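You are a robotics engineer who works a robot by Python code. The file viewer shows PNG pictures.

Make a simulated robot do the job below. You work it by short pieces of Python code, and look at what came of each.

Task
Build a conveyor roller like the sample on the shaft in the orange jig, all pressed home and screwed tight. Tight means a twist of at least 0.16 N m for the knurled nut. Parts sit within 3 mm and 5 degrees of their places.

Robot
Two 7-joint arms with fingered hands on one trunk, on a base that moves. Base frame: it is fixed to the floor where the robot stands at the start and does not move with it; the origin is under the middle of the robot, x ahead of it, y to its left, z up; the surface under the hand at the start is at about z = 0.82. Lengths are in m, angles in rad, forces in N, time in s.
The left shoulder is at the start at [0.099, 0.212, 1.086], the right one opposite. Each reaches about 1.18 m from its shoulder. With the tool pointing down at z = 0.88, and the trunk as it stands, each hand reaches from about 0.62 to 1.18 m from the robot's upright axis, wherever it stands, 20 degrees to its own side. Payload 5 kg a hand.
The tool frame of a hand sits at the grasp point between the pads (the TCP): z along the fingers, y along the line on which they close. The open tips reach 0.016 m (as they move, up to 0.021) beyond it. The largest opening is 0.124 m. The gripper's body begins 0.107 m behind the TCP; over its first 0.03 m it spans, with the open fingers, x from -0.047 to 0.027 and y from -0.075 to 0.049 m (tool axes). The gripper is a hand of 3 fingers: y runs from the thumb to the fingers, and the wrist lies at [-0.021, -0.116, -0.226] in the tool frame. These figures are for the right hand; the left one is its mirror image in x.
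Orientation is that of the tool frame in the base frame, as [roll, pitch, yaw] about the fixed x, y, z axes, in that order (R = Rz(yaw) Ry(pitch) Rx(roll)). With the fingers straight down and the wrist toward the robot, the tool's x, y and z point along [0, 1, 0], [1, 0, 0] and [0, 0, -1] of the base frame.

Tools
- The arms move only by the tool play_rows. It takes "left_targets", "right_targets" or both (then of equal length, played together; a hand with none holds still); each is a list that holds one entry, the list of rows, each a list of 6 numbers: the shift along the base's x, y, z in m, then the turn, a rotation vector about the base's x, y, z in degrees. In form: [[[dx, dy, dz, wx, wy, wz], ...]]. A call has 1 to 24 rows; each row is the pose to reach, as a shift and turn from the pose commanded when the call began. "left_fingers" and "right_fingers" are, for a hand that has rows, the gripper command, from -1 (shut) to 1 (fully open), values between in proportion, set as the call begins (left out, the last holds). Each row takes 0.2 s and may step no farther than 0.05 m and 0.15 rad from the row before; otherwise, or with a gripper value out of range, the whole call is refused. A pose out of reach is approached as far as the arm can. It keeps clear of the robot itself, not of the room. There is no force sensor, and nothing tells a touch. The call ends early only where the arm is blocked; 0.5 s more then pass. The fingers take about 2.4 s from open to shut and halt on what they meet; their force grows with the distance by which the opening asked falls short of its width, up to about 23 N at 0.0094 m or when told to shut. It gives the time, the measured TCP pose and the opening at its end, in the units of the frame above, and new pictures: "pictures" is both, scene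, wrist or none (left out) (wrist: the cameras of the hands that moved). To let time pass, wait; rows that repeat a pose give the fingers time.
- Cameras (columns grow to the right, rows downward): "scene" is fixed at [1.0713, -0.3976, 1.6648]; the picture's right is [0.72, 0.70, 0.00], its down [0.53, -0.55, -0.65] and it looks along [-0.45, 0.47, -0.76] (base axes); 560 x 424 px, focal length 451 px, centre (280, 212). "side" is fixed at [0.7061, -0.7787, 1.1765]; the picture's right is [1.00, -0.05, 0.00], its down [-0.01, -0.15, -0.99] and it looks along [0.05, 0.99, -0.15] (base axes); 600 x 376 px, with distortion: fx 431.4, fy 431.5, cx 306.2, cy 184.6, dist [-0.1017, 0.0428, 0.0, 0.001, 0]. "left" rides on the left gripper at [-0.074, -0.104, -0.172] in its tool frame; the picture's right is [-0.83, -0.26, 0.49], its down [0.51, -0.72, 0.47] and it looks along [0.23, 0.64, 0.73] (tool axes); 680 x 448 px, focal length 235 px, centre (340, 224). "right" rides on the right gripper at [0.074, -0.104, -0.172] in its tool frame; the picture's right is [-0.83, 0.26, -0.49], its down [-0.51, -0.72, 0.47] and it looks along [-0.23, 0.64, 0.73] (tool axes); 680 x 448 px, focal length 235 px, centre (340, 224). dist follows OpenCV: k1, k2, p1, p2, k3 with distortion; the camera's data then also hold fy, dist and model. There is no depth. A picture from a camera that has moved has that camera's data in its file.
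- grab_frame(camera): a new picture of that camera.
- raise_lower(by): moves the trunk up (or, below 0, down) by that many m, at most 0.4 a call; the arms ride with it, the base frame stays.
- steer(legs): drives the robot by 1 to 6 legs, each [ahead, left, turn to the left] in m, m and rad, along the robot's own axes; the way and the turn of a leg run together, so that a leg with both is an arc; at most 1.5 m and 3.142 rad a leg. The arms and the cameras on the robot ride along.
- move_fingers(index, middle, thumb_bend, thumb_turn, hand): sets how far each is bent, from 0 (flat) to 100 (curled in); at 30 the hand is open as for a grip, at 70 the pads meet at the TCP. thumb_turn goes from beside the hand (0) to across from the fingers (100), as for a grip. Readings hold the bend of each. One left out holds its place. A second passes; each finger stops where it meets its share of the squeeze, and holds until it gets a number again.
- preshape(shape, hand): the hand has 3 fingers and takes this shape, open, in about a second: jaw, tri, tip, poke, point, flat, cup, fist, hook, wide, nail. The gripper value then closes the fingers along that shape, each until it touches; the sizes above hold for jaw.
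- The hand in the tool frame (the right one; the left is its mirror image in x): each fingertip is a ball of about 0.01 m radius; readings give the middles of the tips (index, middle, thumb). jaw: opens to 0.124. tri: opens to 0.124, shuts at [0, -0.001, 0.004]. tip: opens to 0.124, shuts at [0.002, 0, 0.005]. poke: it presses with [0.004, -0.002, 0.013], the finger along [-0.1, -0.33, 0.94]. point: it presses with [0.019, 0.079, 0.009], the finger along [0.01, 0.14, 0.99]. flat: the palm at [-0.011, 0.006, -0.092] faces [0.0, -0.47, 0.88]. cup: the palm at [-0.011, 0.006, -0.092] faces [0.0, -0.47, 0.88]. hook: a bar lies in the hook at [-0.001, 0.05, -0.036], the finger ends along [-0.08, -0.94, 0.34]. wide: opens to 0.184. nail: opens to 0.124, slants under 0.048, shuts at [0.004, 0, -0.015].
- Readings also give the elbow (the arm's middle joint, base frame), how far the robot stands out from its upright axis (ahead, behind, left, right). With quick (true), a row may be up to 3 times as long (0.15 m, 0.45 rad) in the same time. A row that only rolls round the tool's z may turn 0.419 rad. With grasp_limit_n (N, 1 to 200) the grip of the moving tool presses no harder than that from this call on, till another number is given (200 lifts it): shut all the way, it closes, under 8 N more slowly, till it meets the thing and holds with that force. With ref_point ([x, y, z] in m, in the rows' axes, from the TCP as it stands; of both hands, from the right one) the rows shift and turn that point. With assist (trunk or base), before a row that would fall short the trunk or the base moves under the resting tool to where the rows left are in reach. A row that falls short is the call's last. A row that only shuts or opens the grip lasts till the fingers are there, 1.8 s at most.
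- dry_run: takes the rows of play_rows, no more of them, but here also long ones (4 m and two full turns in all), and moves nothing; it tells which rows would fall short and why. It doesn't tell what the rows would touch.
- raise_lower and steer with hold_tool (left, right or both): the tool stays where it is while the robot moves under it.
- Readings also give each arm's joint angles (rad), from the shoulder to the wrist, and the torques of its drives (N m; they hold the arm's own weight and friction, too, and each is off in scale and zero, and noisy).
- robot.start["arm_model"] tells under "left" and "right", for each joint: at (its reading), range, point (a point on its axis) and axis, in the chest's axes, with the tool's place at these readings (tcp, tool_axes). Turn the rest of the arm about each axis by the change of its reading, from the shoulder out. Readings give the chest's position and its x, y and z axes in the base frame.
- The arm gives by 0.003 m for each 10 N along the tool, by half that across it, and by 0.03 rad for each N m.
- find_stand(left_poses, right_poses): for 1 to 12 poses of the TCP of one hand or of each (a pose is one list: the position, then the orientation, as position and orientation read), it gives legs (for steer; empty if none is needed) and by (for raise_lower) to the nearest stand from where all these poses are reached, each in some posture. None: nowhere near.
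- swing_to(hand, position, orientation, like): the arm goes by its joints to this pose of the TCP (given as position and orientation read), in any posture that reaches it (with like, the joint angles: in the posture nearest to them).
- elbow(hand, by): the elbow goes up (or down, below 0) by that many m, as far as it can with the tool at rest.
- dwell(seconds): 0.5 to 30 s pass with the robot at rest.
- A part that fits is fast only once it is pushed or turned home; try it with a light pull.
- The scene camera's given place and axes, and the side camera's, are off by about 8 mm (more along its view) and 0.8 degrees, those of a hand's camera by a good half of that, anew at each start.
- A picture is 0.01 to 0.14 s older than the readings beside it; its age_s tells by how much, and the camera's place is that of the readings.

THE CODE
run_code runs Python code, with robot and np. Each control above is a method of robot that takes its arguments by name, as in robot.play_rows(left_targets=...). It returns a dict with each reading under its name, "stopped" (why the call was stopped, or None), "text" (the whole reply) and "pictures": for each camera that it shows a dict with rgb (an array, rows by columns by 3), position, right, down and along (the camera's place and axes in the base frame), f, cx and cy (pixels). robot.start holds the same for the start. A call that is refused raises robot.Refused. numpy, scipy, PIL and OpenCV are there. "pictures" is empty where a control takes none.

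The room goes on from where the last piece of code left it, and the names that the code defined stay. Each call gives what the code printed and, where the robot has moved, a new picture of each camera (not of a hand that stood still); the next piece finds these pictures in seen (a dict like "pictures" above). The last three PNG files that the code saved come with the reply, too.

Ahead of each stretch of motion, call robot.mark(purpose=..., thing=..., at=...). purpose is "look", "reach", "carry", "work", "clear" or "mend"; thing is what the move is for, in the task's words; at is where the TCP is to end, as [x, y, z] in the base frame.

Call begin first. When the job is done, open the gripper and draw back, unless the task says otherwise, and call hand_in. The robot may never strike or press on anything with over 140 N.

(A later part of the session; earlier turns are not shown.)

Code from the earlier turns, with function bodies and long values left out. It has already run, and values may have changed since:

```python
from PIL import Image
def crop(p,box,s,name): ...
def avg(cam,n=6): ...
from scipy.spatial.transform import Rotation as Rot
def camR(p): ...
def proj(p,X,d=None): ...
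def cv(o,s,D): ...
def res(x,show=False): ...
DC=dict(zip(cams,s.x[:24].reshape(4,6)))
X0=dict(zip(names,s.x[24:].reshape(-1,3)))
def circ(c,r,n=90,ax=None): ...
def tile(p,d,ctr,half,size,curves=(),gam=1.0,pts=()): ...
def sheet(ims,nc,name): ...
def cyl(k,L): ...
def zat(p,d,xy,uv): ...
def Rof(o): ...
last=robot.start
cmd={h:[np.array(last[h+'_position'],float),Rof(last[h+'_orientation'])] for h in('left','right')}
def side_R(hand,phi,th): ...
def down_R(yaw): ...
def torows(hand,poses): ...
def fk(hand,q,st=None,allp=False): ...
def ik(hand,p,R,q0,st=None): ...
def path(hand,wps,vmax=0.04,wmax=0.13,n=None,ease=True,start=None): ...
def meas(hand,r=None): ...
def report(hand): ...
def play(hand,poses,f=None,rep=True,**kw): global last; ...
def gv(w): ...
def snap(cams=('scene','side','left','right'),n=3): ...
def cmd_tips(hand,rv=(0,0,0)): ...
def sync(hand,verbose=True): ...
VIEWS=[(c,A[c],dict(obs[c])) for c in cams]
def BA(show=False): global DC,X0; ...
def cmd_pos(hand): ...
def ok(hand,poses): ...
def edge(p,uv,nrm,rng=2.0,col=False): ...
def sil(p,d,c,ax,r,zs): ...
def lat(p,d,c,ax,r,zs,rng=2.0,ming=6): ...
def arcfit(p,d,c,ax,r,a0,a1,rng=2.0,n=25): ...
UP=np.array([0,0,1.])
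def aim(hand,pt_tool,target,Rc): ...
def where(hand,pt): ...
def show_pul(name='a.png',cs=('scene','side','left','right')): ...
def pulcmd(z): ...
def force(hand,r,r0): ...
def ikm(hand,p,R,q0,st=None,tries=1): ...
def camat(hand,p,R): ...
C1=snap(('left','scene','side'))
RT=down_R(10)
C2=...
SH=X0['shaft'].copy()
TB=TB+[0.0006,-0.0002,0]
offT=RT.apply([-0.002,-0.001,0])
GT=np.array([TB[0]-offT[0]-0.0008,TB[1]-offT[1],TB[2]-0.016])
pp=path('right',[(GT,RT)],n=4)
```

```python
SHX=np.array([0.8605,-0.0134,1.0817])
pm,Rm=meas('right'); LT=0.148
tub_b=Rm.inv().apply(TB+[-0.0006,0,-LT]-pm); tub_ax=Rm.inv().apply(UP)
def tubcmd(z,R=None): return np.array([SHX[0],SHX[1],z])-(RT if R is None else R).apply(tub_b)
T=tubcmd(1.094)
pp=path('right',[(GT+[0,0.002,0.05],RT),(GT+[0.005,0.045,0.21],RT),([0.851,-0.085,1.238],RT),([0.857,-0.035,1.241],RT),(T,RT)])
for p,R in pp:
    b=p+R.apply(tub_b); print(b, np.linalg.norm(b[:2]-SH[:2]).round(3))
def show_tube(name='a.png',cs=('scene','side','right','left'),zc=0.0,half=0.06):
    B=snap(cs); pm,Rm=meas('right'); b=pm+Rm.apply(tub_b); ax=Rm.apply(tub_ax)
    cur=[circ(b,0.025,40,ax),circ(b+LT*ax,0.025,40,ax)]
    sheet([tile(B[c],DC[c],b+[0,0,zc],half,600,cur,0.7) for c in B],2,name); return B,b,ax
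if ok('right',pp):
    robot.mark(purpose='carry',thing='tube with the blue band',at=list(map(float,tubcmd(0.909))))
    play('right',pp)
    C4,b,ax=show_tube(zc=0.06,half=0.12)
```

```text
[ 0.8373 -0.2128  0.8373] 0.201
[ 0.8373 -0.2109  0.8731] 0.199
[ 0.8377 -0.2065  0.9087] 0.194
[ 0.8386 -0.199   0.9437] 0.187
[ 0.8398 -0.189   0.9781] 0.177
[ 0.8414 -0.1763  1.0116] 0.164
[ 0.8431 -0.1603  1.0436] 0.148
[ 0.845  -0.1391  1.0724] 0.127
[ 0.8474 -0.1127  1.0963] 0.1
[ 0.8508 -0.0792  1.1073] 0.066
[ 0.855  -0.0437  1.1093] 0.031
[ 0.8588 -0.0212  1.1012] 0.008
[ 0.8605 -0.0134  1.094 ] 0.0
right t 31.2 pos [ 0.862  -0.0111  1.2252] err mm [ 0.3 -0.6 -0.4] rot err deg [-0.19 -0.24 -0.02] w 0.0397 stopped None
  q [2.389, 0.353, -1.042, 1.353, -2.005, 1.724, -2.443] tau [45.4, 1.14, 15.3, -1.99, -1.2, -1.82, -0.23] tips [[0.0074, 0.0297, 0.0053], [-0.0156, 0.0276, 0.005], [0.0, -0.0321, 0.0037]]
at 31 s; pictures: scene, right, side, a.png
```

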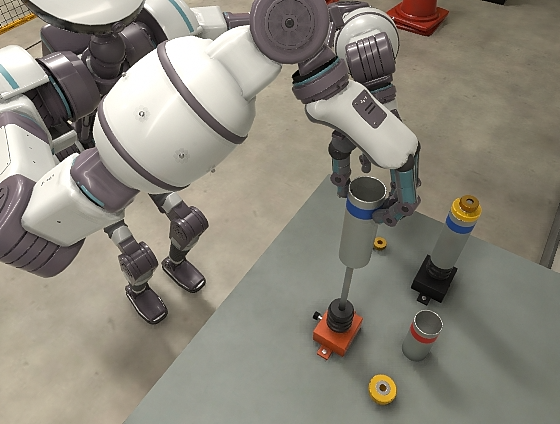

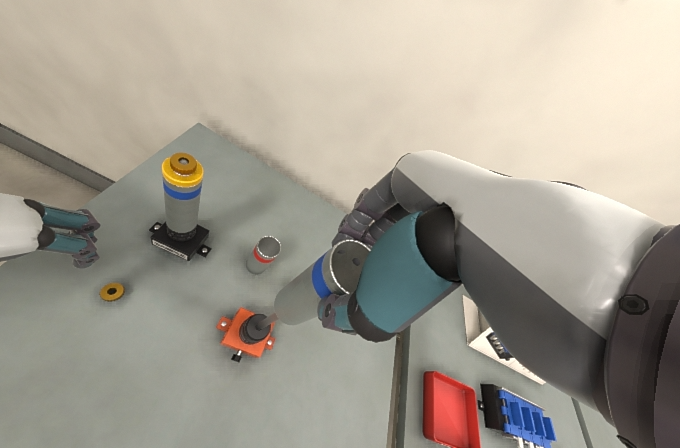

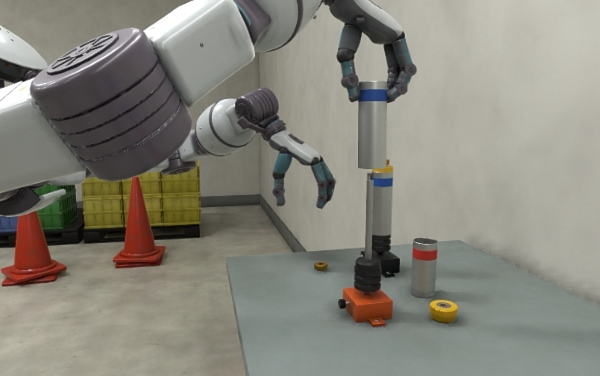

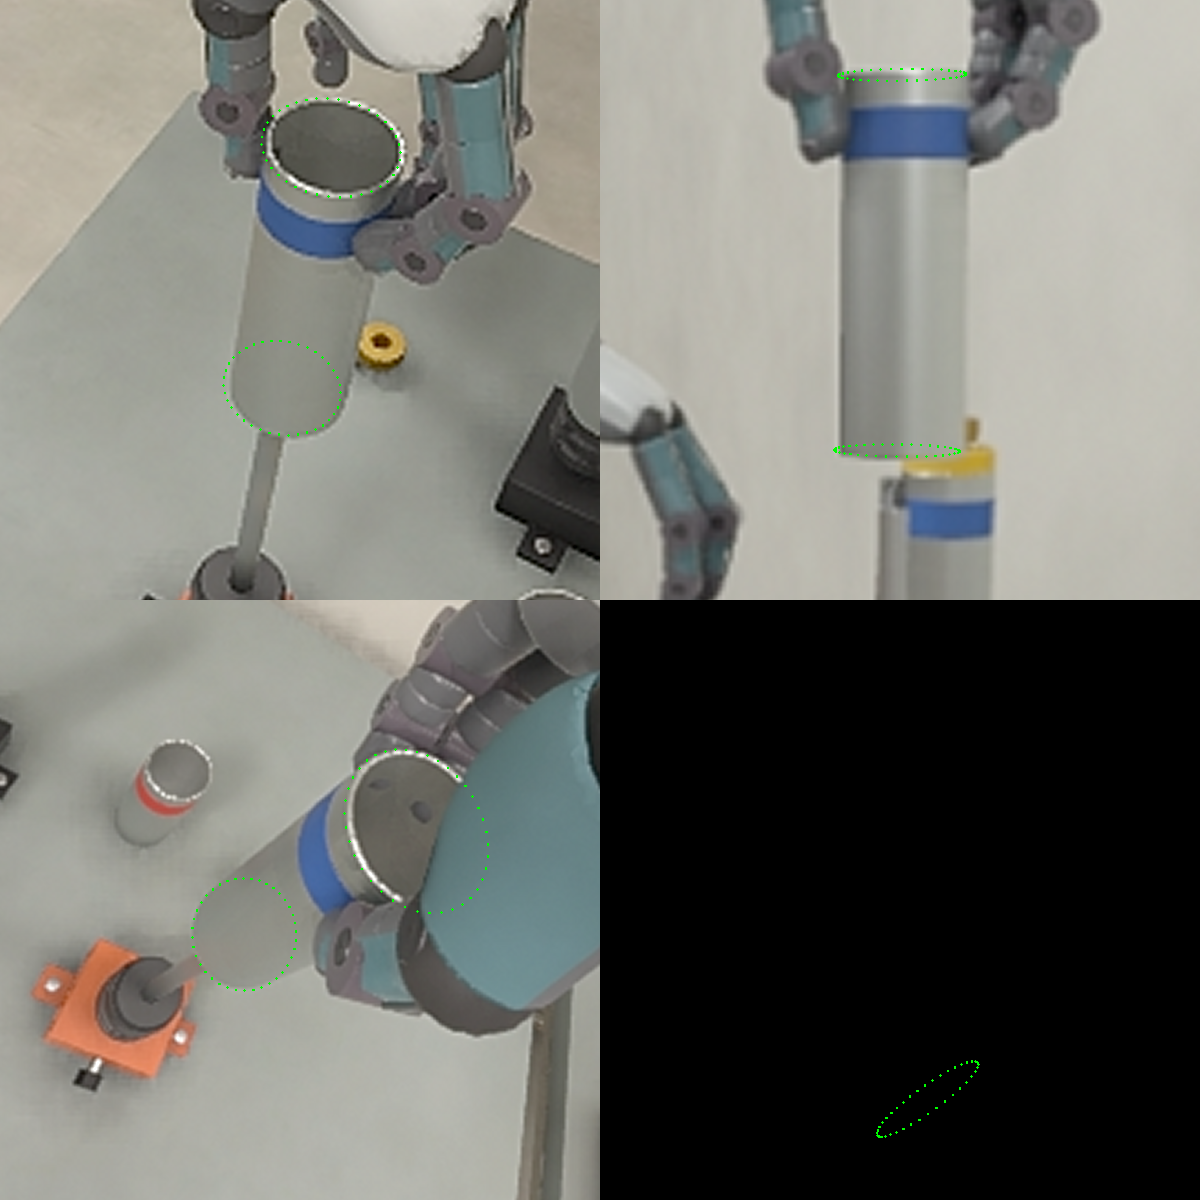

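```python
for c in('side','scene','right'):
    for z in(0.012,0.05,0.09,0.125):
        print(c,z,lat(C4[c],DC[c],b,ax,0.025,np.linspace(z-0.01,z+0.01,9),rng=2.5,ming=4))
print(arcfit(C4['scene'],DC['scene'],b,ax,0.025,-80,80,rng=2.5))
print(b,ax)
cur=[circ([*SHX[:2],0.869],0.025,40),circ([*SHX[:2],0.909],0.025,40),circ([*SHX[:2],0.922],0.021,40)]
sheet([tile(C4[c],DC[c],[*SHX[:2],0.89],0.05,600,cur,0.6) for c in('scene','side','left')],3,'a.png')
for c in('side','scene','left'):
    print(c,lat(C4[c],DC[c],[*SHX[:2],0.869],UP,0.025,[0.002,0.004,0.018,0.02,0.034,0.036]),lat(C4[c],DC[c],SHX,UP,0.006,np.linspace(-0.15,-0.1,8),rng=1.5))
```

```text
side 0.012 {'dirn': array([ 0.98, -0.2 ]), 'shift': np.float64(1.94), 'dr': np.float64(-0.01), 'e': (np.float64(-1.95), np.float64(1.92))}
side 0.05 {'dirn': array([ 0.98, -0.2 ]), 'shift': np.float64(1.49), 'dr': np.float64(-0.1), 'e': (np.float64(-1.59), np.float64(1.39))}
side 0.09 {'dirn': array([ 0.98, -0.2 ]), 'shift': np.float64(1.48), 'dr': np.float64(0.08), 'e': (np.float64(-1.4), np.float64(1.56))}
side 0.125 {'dirn': array([ 0.98, -0.2 ]), 'shift': np.float64(0.6), 'dr': np.float64(0.77), 'e': (np.float64(0.17), np.float64(1.37))}
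scene 0.012 {'dirn': array([0.88, 0.48]), 'shift': np.float64(2.66), 'dr': np.float64(-0.11), 'e': (np.float64(-2.77), np.float64(2.55))}
scene 0.05 {'dirn': array([0.88, 0.48]), 'shift': np.float64(2.37), 'dr': np.float64(-0.18), 'e': (np.float64(-2.55), np.float64(2.2))}
scene 0.09 {'dirn': array([0.88, 0.48]), 'shift': np.float64(1.91), 'dr': np.float64(-0.39), 'e': (np.float64(-2.29), np.float64(1.52))}
scene 0.125 {'dirn': array([0.88, 0.48]), 'shift': np.float64(0.29), 'dr': np.float64(-1.62), 'e': (np.float64(-1.91), np.float64(-1.33))}
right 0.012 {'dirn': array([-0.45, -0.89]), 'shift': np.float64(-0.52), 'dr': np.float64(-0.39), 'e': (np.float64(0.13), np.float64(-0.92))}
right 0.05 {'dirn': array([-0.45, -0.89]), 'shift': np.float64(-0.37), 'dr': np.float64(-0.48), 'e': (np.float64(-0.11), np.float64(-0.84))}
right 0.09 {'dirn': array([-0.45, -0.89]), 'shift': np.float64(-0.63), 'dr': np.float64(-0.83), 'e': (np.float64(-0.2), np.float64(-1.46))}
right 0.125 {'dirn': array([-0.45, -0.89]), 'shift': np.float64(0.33), 'dr': np.float64(0.24), 'e': (np.float64(-0.09), np.float64(0.57))}
{'l': array([0.88, 0.48]), 'v': array([ 0.48, -0.88]), 'x': array([ 2.73,  0.98, -0.42]), 'n': 25, 'rms': np.float64(0.12)}
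[ 0.8614 -0.0144  1.0936] [-0.0052  0.0052  1.    ]
side {'dirn': array([ 0.98, -0.2 ]), 'shift': np.float64(0.28), 'dr': np.float64(-0.28), 'e': (np.float64(-0.56), np.float64(0.0))} {'dirn': array([ 0.98, -0.2 ]), 'shift': np.float64(0.18), 'dr': np.float64(0.27), 'e': (np.float64(0.09), np.float64(0.45))}
scene {'dirn': array([0.88, 0.48]), 'shift': np.float64(0.24), 'dr': np.float64(-0.24), 'e': (np.float64(-0.47), np.float64(0.0))} {'dirn': array([0.88, 0.48]), 'shift': np.float64(0.22), 'dr': np.float64(-0.05), 'e': (np.float64(-0.26), np.float64(0.17))}
left {'dirn': array([-0.69, -0.72]), 'shift': np.float64(-0.42), 'dr': np.float64(-0.42), 'e': (np.float64(0.0), np.float64(-0.84))} {'dirn': array([-0.69, -0.72]), 'shift': np.float64(-0.89), 'dr': np.float64(-0.17), 'e': (np.float64(0.72), np.float64(-1.06))}
at 31 s; pictures: a.png
```

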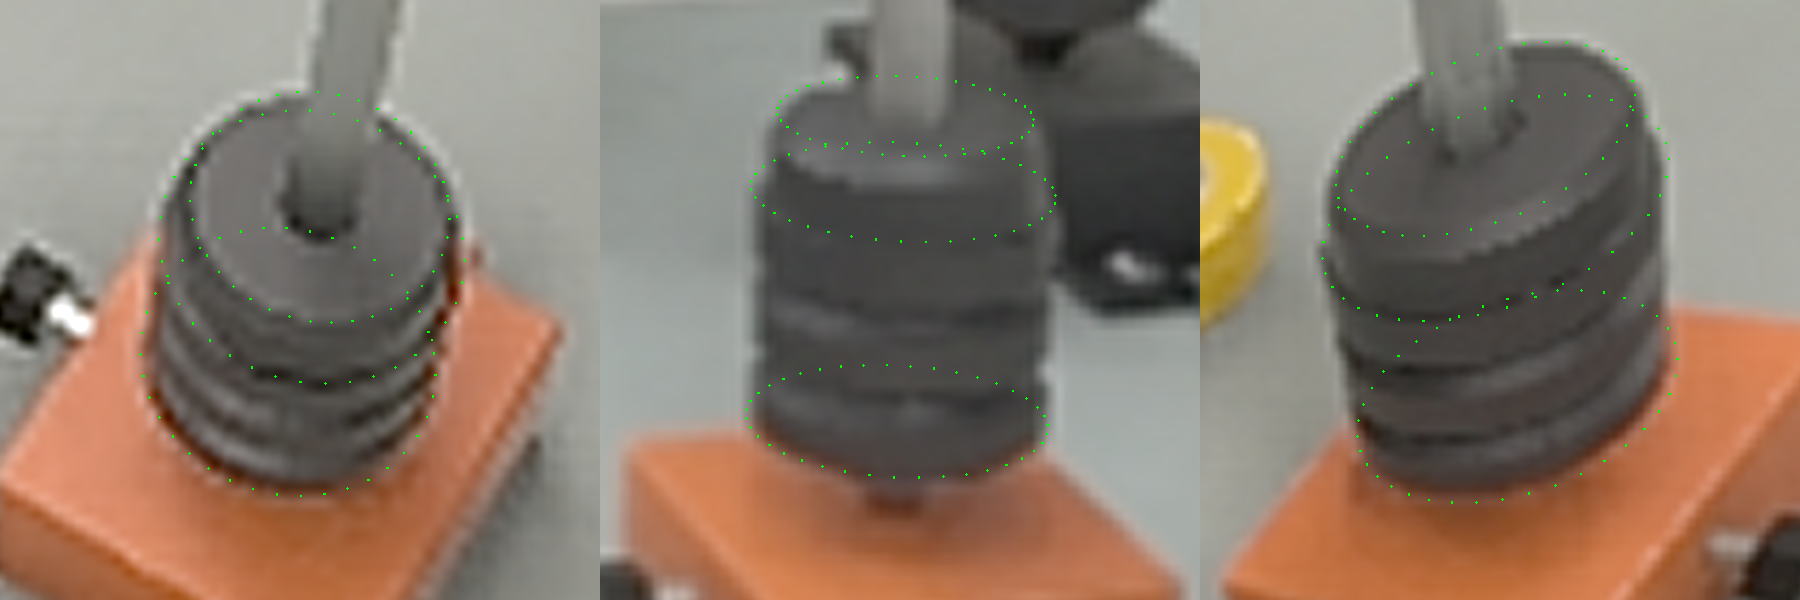

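```python
pm,Rm=meas('right')
tub_b=Rm.inv().apply(b+[0.0023,0.0014,0]-pm); a_=np.array([-0.012,0.001,1]); tub_ax=Rm.inv().apply(a_/np.linalg.norm(a_))
a_=RT.apply(tub_ax); RT2=Rot.from_rotvec(np.cross(a_,UP))*RT; print(np.degrees(np.cross(a_,UP)))
tc=lambda z: tubcmd(z,RT2)+[-0.0003,0,0]
pp=path('right',[(tc(1.07),RT2),(tc(0.928),RT2)],vmax=0.03)
if ok('right',pp):
    play('right',pp)
    C5,b,ax=show_tube()
    for c in('side','scene','left','right'):
        for z in(0.012,0.05,0.09):
            print(c,z,lat(C5[c],DC[c],b,ax,0.025,np.linspace(z-0.01,z+0.01,9),rng=2.0,ming=4))
    print(arcfit(C5['scene'],DC['scene'],b,ax,0.025,-80,80,rng=2.))
    print(b,ax)
```

```text
[-0.1329  0.445   0.    ]
right t 33.2 pos [ 0.8609 -0.0109  1.0598] err mm [0.8 0.7 0.2] rot err deg [0.04 0.1  0.04] w 0.0396 stopped None
  q [2.18, 0.454, -1.11, 1.571, -2.091, 1.602, -2.332] tau [44.24, 1.05, 15.98, 0.06, -1.19, -1.49, -0.32] tips [[0.0074, 0.0297, 0.0053], [-0.0156, 0.0276, 0.005], [-0.0004, -0.0322, 0.0027]]
side 0.012 {'dirn': array([ 0.98, -0.2 ]), 'shift': np.float64(1.18), 'dr': np.float64(0.45), 'e': (np.float64(-0.74), np.float64(1.63))}
side 0.05 {'dirn': array([ 0.98, -0.2 ]), 'shift': np.float64(0.72), 'dr': np.float64(-0.0), 'e': (np.float64(-0.73), np.float64(0.72))}
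side 0.09 {'dirn': array([ 0.98, -0.2 ]), 'shift': np.float64(1.16), 'dr': np.float64(0.26), 'e': (np.float64(-0.9), np.float64(1.42))}
scene 0.012 {'dirn': array([0.88, 0.48]), 'shift': np.float64(0.18), 'dr': np.float64(-0.18), 'e': (np.float64(-0.36), np.float64(0.0))}
scene 0.05 {'dirn': array([0.88, 0.48]), 'shift': np.float64(0.09), 'dr': np.float64(-0.09), 'e': (np.float64(-0.18), np.float64(0.0))}
scene 0.09 {'dirn': array([0.88, 0.48]), 'shift': np.float64(-1.23), 'dr': np.float64(-1.4), 'e': (np.float64(-0.17), np.float64(-2.62))}
left 0.012 {'dirn': array([-0.69, -0.73]), 'shift': np.float64(0.24), 'dr': np.float64(-0.35), 'e': (np.float64(-0.6), np.float64(-0.11))}
left 0.05 {'dirn': array([-0.69, -0.73]), 'shift': np.float64(0.23), 'dr': np.float64(-0.32), 'e': (np.float64(-0.55), np.float64(-0.1))}
left 0.09 {'dirn': array([-0.69, -0.73]), 'shift': np.float64(0.34), 'dr': np.float64(-0.17), 'e': (np.float64(-0.51), np.float64(0.17))}
right 0.012 {'dirn': array([-0.43, -0.9 ]), 'shift': np.float64(-0.68), 'dr': np.float64(1.77), 'e': (np.float64(2.45), np.float64(1.08))}
right 0.05 {'dirn': array([-0.43, -0.9 ]), 'shift': np.float64(nan), 'dr': np.float64(nan), 'e': (nan, np.float64(-1.85))}
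right 0.09 {'dirn': array([-0.43, -0.9 ]), 'shift': np.float64(0.39), 'dr': np.float64(0.39), 'e': (np.float64(0.0), np.float64(0.78))}
{'l': array([0.88, 0.48]), 'v': array([ 0.48, -0.88]), 'x': array([0.45, 2.31, 0.4 ]), 'n': 24, 'rms': np.float64(0.37)}
[ 0.8608 -0.0126  0.9282] [ 0.0017 -0.0007  1.    ]
at 33 s; pictures: scene, right, side, a.png
```

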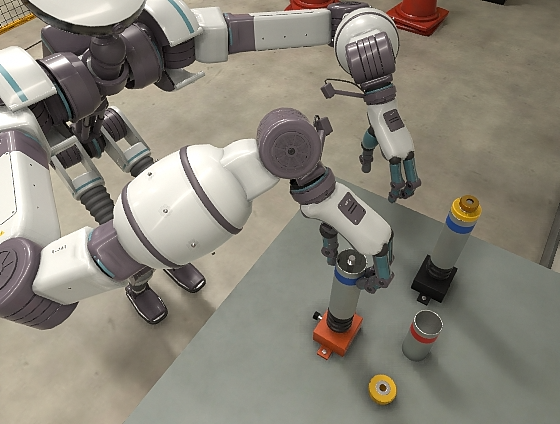

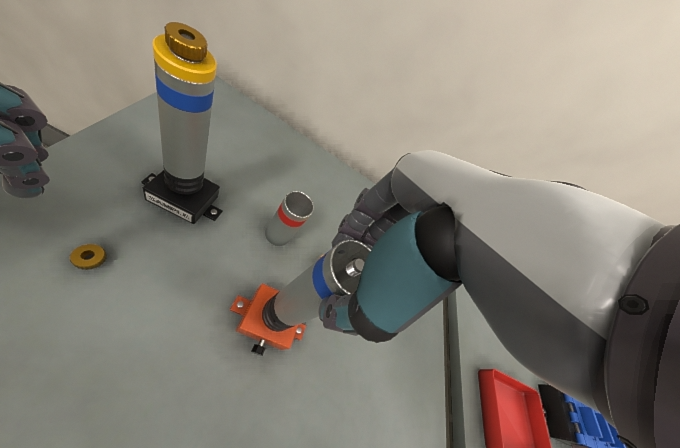

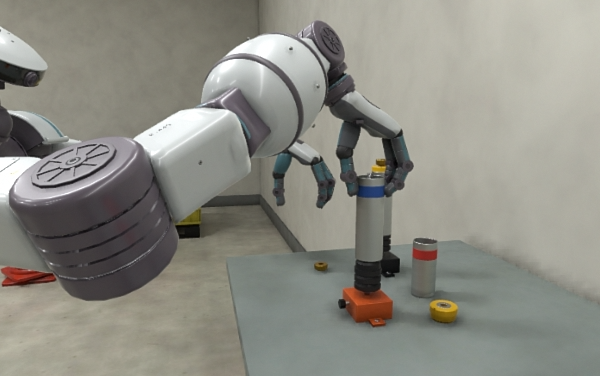

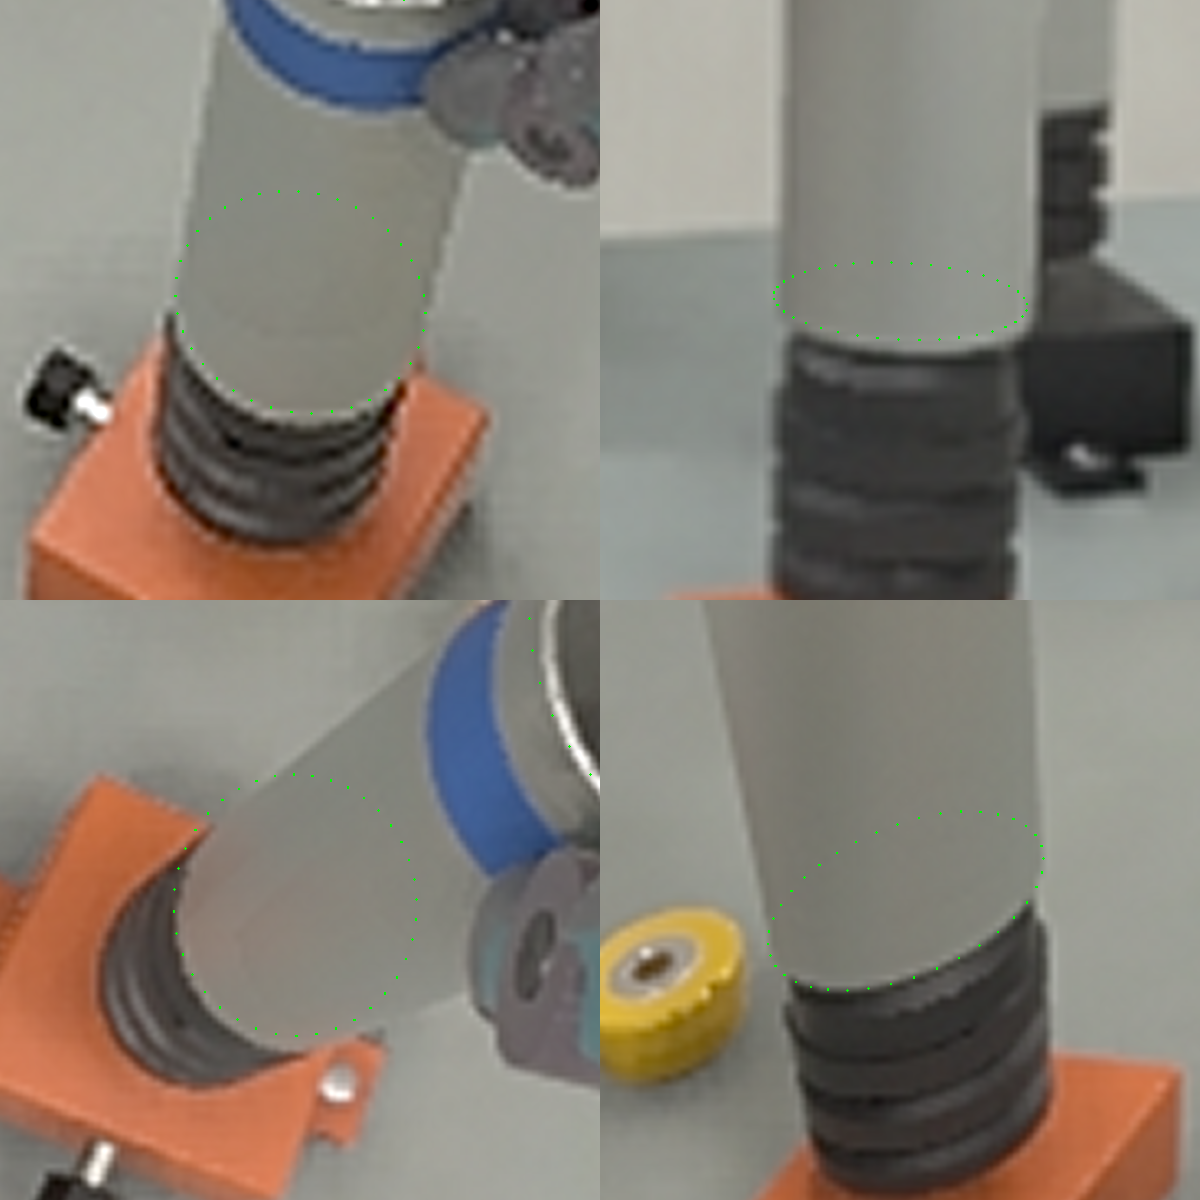

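```python
pm,Rm=meas('right'); LT=0.1495
tub_b=Rm.inv().apply(b+[0.00065,-0.00095,-0.0013]-pm)
base=cmd['right'][0]+[-0.0007,0.0001,0]; zb=where('right',tub_b)[2]-(pm[2]-cmd['right'][0][2])
tc=lambda z: base+[0,0,z-zb]
r0=last
robot.mark(purpose='work',thing='tube with the blue band',at=list(map(float,tc(0.909))))
for z,n in[(0.917,3),(0.908,3)]:
    play('right',path('right',[(tc(z),RT2)],n=n)); w=where('right',tub_b); F=force('right',last,r0); print(z,w,'F',F)
    if w[2]-z>0.003: break
C6,b,ax=show_tube()
```

```text
right t 34.0 pos [ 0.8592 -0.0129  1.0501] err mm [-0.2 -1.4  0.2] rot err deg [ 0.06 -0.02  0.04] w 0.0396 stopped None
  q [2.168, 0.461, -1.115, 1.588, -2.098, 1.597, -2.323] tau [45.86, 1.22, 17.85, 0.79, -1.37, -1.74, -0.13] tips [[0.0074, 0.0297, 0.0053], [-0.0156, 0.0276, 0.005], [-0.0004, -0.0322, 0.0027]]
0.917 [ 0.86   -0.0155  0.9172] F [-0.66  0.1   3.03  0.07 -0.07 -0.13]
right t 34.9 pos [ 0.8591 -0.0106  1.0415] err mm [-0.3  0.9  0.6] rot err deg [ 0.06 -0.02  0.04] w 0.0396 stopped None
  q [2.159, 0.464, -1.121, 1.592, -2.105, 1.588, -2.32] tau [44.25, 1.19, 14.95, 0.44, -1.0, -1.48, -0.42] tips [[0.0074, 0.0297, 0.0053], [-0.0156, 0.0276, 0.005], [-0.001, -0.0334, 0.0036]]
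0.908 [ 0.8599 -0.0132  0.9086] F [-0.37  0.33 -1.07 -0.04 -0.04  0.09]
at 35 s; pictures: scene, right, side, a.png
```

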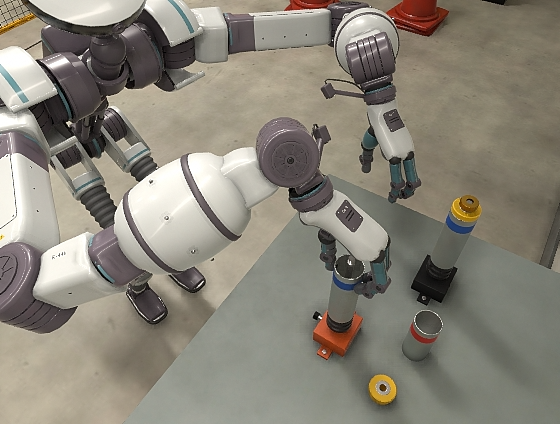

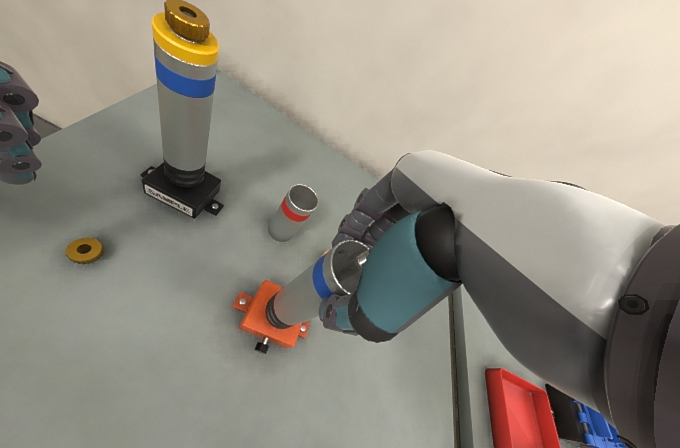

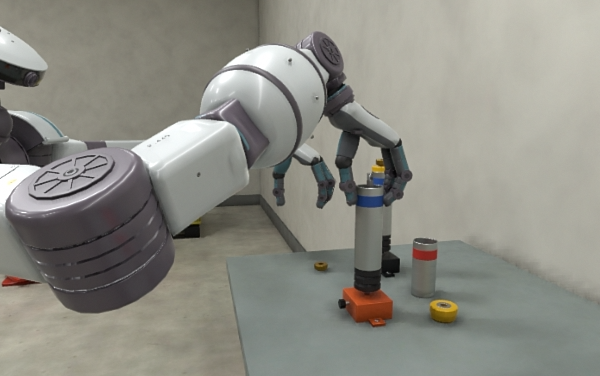

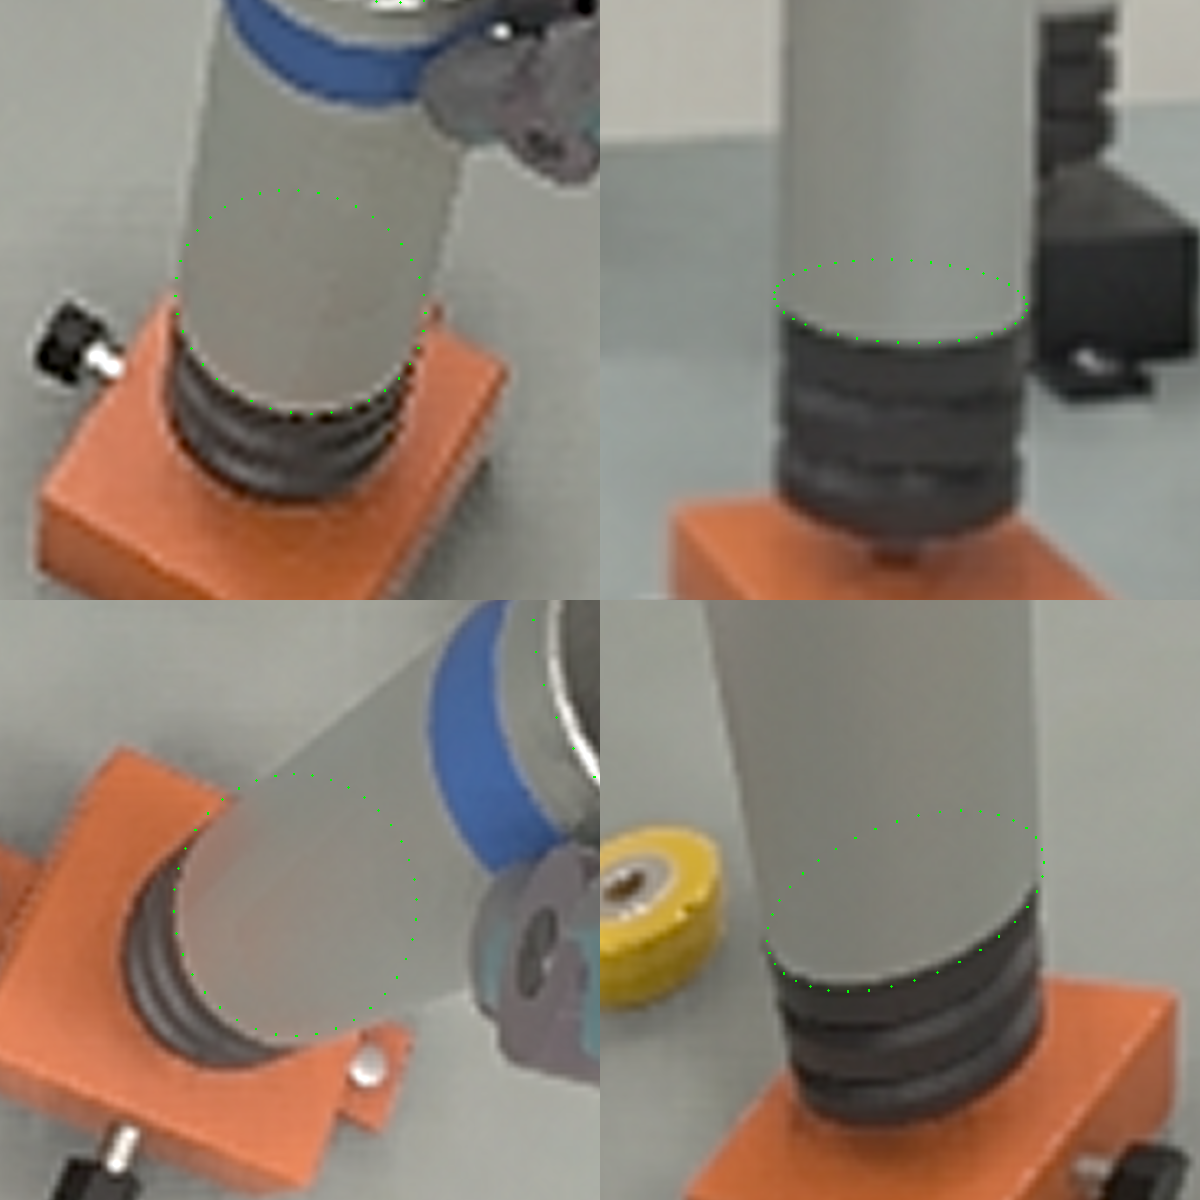

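```python
for z,n in[(0.898,3)]:
    play('right',path('right',[(tc(z),RT2)],n=n)); w=where('right',tub_b); F=force('right',last,r0); print(z,w,'F',F)
C7=snap(('side','left','scene'),2)
cur=[circ([*SHX[:2],0.869],0.025,40),circ([*SHX[:2],0.909],0.025,40),circ([*SHX[:2],1.0585],0.025,40)]
sheet([tile(B[c],DC[c],[*SHX[:2],0.89],0.045,500,cur,0.6) for B in(C6,C7) for c in('side','left','scene')],3,'a.png')
```

```text
right t 35.8 pos [ 0.8591 -0.0114  1.039 ] err mm [-0.3  0.1  8.1] rot err deg [ 0.13 -0.41  0.1 ] w 0.0402 stopped None
  q [2.154, 0.466, -1.122, 1.597, -2.11, 1.581, -2.316] tau [34.96, 2.23, 11.02, -0.2, 0.41, 0.27, -0.58] tips [[0.0073, 0.0284, 0.0051], [-0.0156, 0.0276, 0.005], [-0.0007, -0.0327, 0.0032]]
0.898 [ 0.8608 -0.0139  0.9061] F [ -4.25  -2.2  -10.54   0.17   0.13   0.11]
at 36 s; pictures: scene, side, a.png
```

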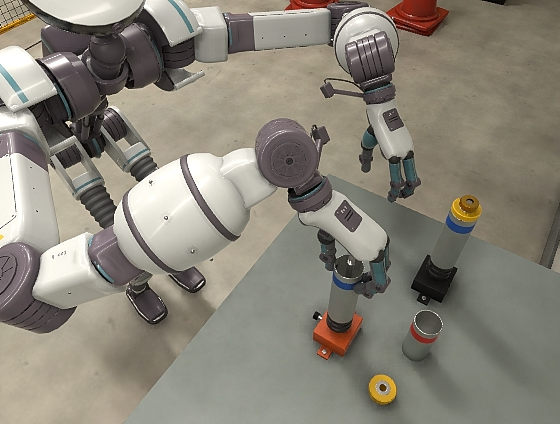

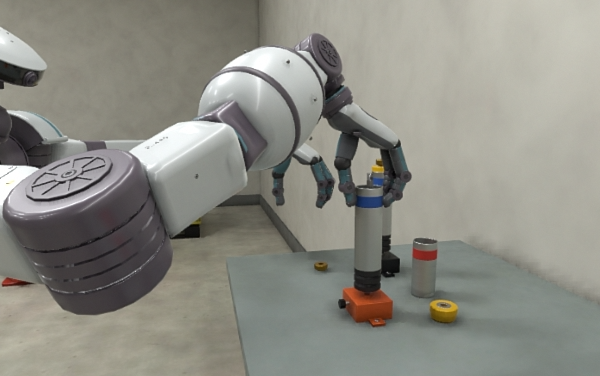

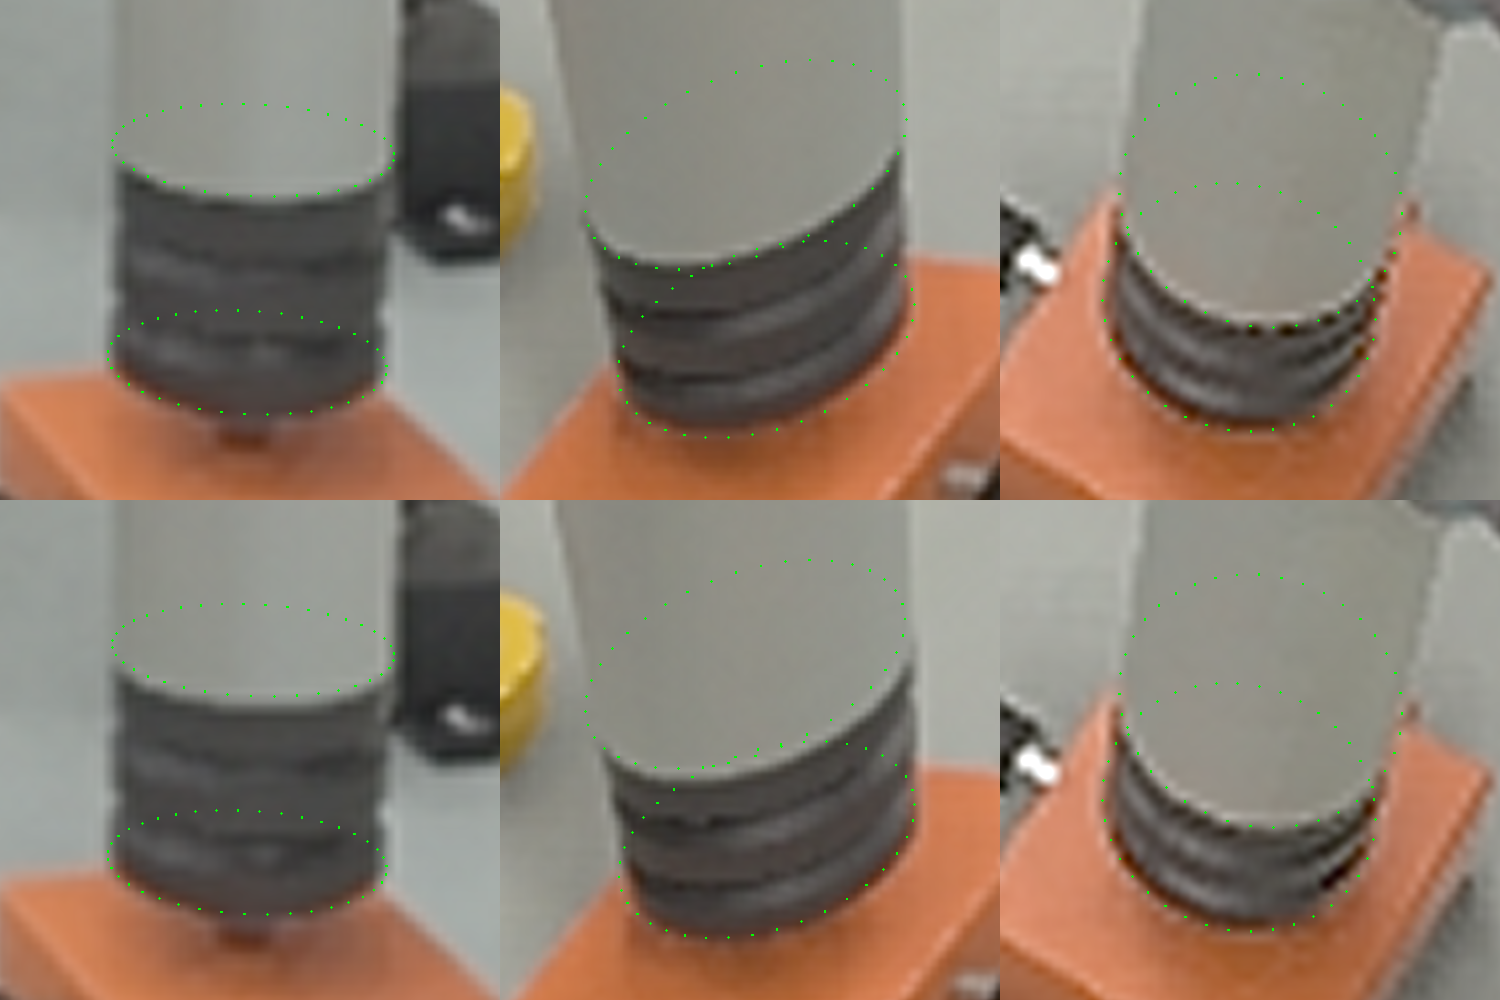

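```python
play('right',path('right',[(tc(0.890),RT2)],n=2)); print(where('right',tub_b),force('right',last,r0))
C8=snap(('side','left','scene'),2)
play('right',path('right',[(tc(0.9105),RT2)],n=3)); print(where('right',tub_b),force('right',last,r0))
C9=snap(('side','left','scene'),2)
sheet([tile(B[c],DC[c],[*SHX[:2],0.89],0.045,500,cur,0.6) for B in(C8,C9) for c in('side','left','scene')],3,'a.png')
```

```text
right t 36.4 pos [ 0.8585 -0.011   1.0393] err mm [-0.9  0.5 16.4] rot err deg [ 0.27 -0.57  0.04] w 0.0408 stopped None
  q [2.152, 0.468, -1.122, 1.6, -2.114, 1.576, -2.314] tau [25.97, 1.18, 4.61, 0.0, 1.52, 1.44, -0.52] tips [[0.0072, 0.0298, 0.0052], [-0.0171, 0.0278, 0.0039], [-0.0007, -0.0327, 0.0032]]
[ 0.8606 -0.0131  0.9064] [ -5.76  -1.2  -22.44   0.14   0.05  -0.13]
right t 37.5 pos [ 0.8603 -0.0111  1.0444] err mm [0.9 0.4 1. ] rot err deg [ 0.1   0.05 -0.08] w 0.0401 stopped None
  q [2.162, 0.463, -1.122, 1.59, -2.1, 1.588, -2.32] tau [46.13, 0.17, 17.09, 0.8, -1.39, -1.74, -0.06] tips [[0.008, 0.0289, 0.0049], [-0.0166, 0.0283, 0.0053], [-0.0005, -0.0332, 0.0044]]
[ 0.8609 -0.0136  0.9115] [-0.38  0.92  2.36 -0.03 -0.08 -0.25]
at 38 s; pictures: scene, right, side, a.png
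```

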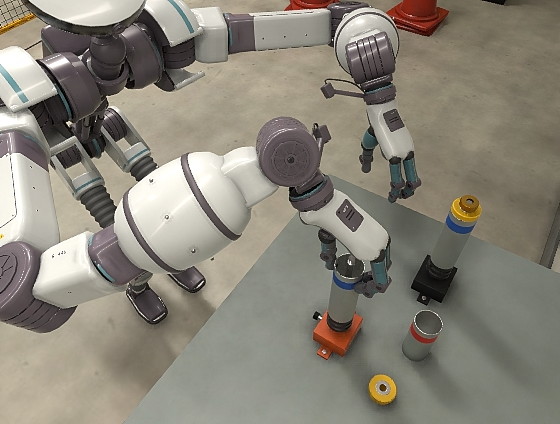

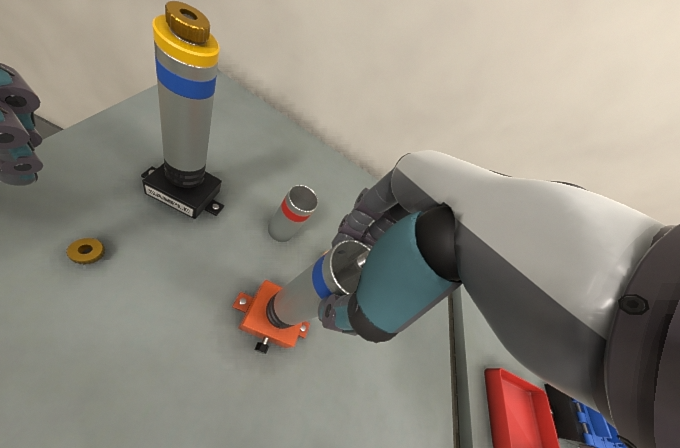

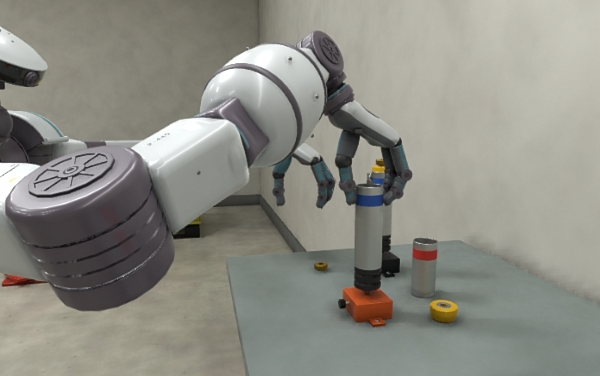

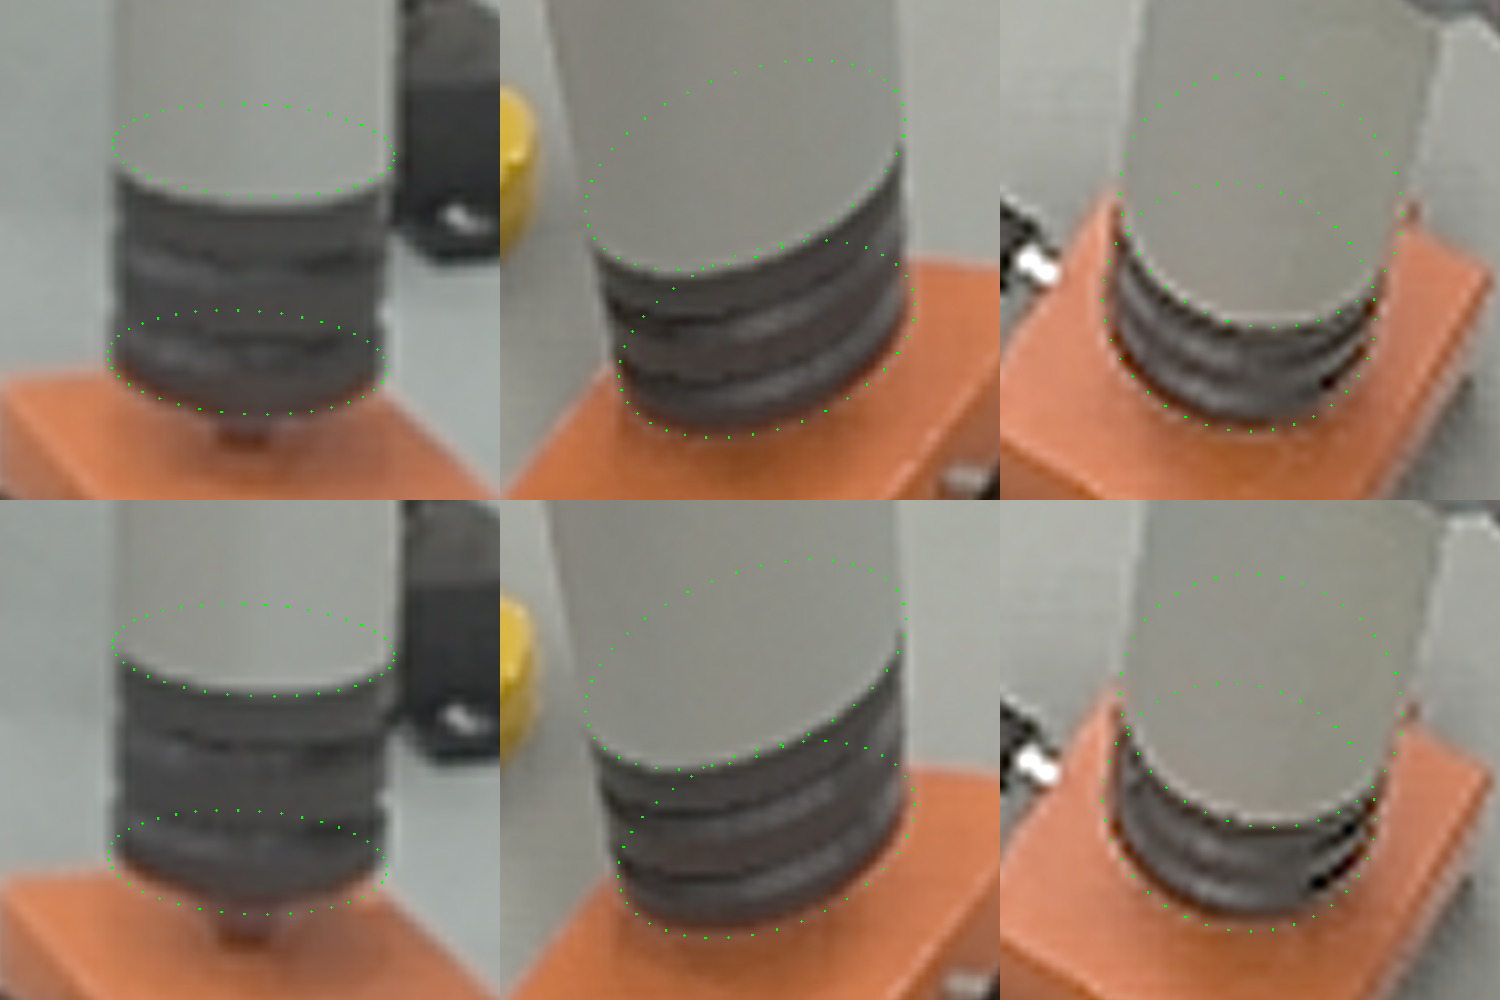

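```python
CAP=X0['cap'].copy()
def tiltR(psi,al): return down_R(psi)*Rot.from_rotvec([0,np.radians(al),0])
print(tiltR(0,20).as_matrix())
qr=np.array(last['right_joint angles'])
for al in(12,16,20,25):
    for psi in(15,20,25,30,35):
        R=tiltR(psi,al); G=np.array([CAP[0],CAP[1],0.8432])
        cam=G+R.apply([0.074,-0.104,-0.172]); wr=G+R.apply([-0.021,-0.116,-0.226])
        pp=path('right',[(cmd['right'][0]+[0.01,-0.06,0.02],RT2),(G+[0.01,-0.03,0.12],R),(G,R)])
        r=robot.dry_run(right_targets=[torows('right',pp)])
        q,e=ik('right',G,R,qr)
        print(al,psi,'cam d',np.linalg.norm(cam[:2]-SHX[:2]).round(3),cam.round(3),wr.round(3),q.round(2),r['text'][:110].split('\n')[0])
sheet([Image.fromarray(C2['scene']['rgb']).crop((130,180,290,340)).resize((800,800),Image.BICUBIC),Image.fromarray(C2['scene']['rgb']).crop((300,20,460,180)).resize((800,800),Image.BICUBIC)],2,'a.png')
```

```text
[[ 0.      1.      0.    ]
 [ 0.9397  0.      0.342 ]
 [ 0.342   0.     -0.9397]]
12 15 cam d 0.037 [ 0.886 -0.041  1.027] [ 0.901 -0.145  1.06 ] [ 1.91  0.42 -1.09  1.18 -2.04  1.12 -2.67] every row is in reach
12 20 cam d 0.045 [ 0.885 -0.051  1.027] [ 0.91  -0.153  1.06 ] [ 1.91  0.41 -1.06  1.14 -1.98  1.12 -2.81] every row is in reach
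12 25 cam d 0.053 [ 0.886 -0.06   1.027] [ 0.919 -0.16   1.06 ] [ 1.9   0.4  -1.03  1.1  -1.93  1.13 -2.94] every row is in reach
12 30 cam d 0.063 [ 0.887 -0.07   1.027] [ 0.929 -0.166  1.06 ] [ 2.1   0.45 -1.44  1.08 -1.57  0.94 -3.  ] right hand would fall short: row 7, 8, 9, 10, 11 (row 7: joint 7 at its end (1 is at the shoulder); short by 0
12 35 cam d 0.072 [ 0.889 -0.079  1.027] [ 0.939 -0.172  1.06 ] [ 2.11  0.47 -1.47  1.13 -1.57  0.92 -3.  ] right hand would fall short: row 7, 8, 9, 10, 11, 12 (row 7: joint 7 at its end (1 is at the shoulder); short 
16 15 cam d 0.049 [ 0.889 -0.054  1.029] [ 0.905 -0.159  1.055] [ 1.89  0.43 -1.05  1.17 -2.    1.1  -2.69] every row is in reach
16 20 cam d 0.058 [ 0.89  -0.063  1.029] [ 0.915 -0.167  1.055] [ 1.89  0.41 -1.02  1.12 -1.94  1.12 -2.83] every row is in reach
16 25 cam d 0.066 [ 0.891 -0.072  1.029] [ 0.925 -0.173  1.055] [ 1.89  0.39 -0.99  1.07 -1.88  1.14 -2.97] every row is in reach
16 30 cam d 0.075 [ 0.894 -0.081  1.029] [ 0.936 -0.179  1.055] [ 2.06  0.46 -1.36  1.07 -1.57  0.97 -3.  ] right hand would fall short: row 8, 9, 10, 11, 12 (row 8: joint 7 at its end (1 is at the shoulder); short by 
16 35 cam d 0.085 [ 0.897 -0.09   1.029] [ 0.948 -0.184  1.055] [ 2.07  0.47 -1.38  1.11 -1.57  0.96 -3.  ] right hand would fall short: row 7, 8, 9, 10, 11, 12 (row 7: joint 7 at its end (1 is at the shoulder); short 
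20 15 cam d 0.062 [ 0.892 -0.066  1.03 ] [ 0.909 -0.173  1.048] [ 1.87  0.43 -1.01  1.15 -1.95  1.09 -2.72] every row is in reach
20 20 cam d 0.07 [ 0.894 -0.075  1.03 ] [ 0.92  -0.181  1.048] [ 1.87  0.41 -0.98  1.1  -1.89  1.11 -2.85] every row is in reach
20 25 cam d 0.079 [ 0.897 -0.084  1.03 ] [ 0.931 -0.187  1.048] [ 1.87  0.38 -0.94  1.05 -1.84  1.14 -2.99] every row is in reach
20 30 cam d 0.088 [ 0.9   -0.092  1.03 ] [ 0.944 -0.192  1.048] [ 2.01  0.45 -1.28  1.06 -1.57  0.99 -3.  ] right hand would fall short: row 7, 8, 9, 10, 11, 12 (row 7: joint 7 at its end (1 is at the shoulder); short 
20 35 cam d 0.098 [ 0.904 -0.101  1.03 ] [ 0.956 -0.196  1.048] [ 2.02  0.47 -1.29  1.1  -1.57  0.99 -3.  ] right hand would fall short: row 7, 8, 9, 10, 11, 12 (row 7: joint 7 at its end (1 is at the shoulder); short 
25 15 cam d 0.078 [ 0.897 -0.082  1.03 ] [ 0.913 -0.19   1.039] [ 1.84  0.43 -0.95  1.13 -1.89  1.08 -2.74] every row is in reach
25 20 cam d 0.087 [ 0.9   -0.091  1.03 ] [ 0.926 -0.197  1.039] [ 1.84  0.4  -0.92  1.07 -1.84  1.11 -2.88] every row is in reach
25 25 cam d 0.096 [ 0.904 -0.099  1.03 ] [ 0.939 -0.203  1.039] [ 1.95  0.43 -1.15  1.01 -1.58  1.03 -3.  ] right hand would fall short: row 8, 9, 10 (row 8: joint 7 at its end (1 is at the shoulder); short by 0.004 m 
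25 30 cam d 0.105 [ 0.908 -0.107  1.03 ] [ 0.952 -0.207  1.039] [ 1.96  0.45 -1.17  1.05 -1.57  1.03 -3.  ] right hand would fall short: row 7, 8, 9, 10, 11, 12 (row 7: joint 7 at its end (1 is at the shoulder); short 
25 35 cam d 0.114 [ 0.914 -0.114  1.03 ] [ 0.966 -0.21   1.039] [ 1.97  0.46 -1.19  1.08 -1.57  1.04 -3.  ] right hand would fall short: row 7, 8, 9, 10, 11, 12 (row 7: joint 7 at its end (1 is at the shoulder); short
at 38 s; pictures: scene, side, a.png
```

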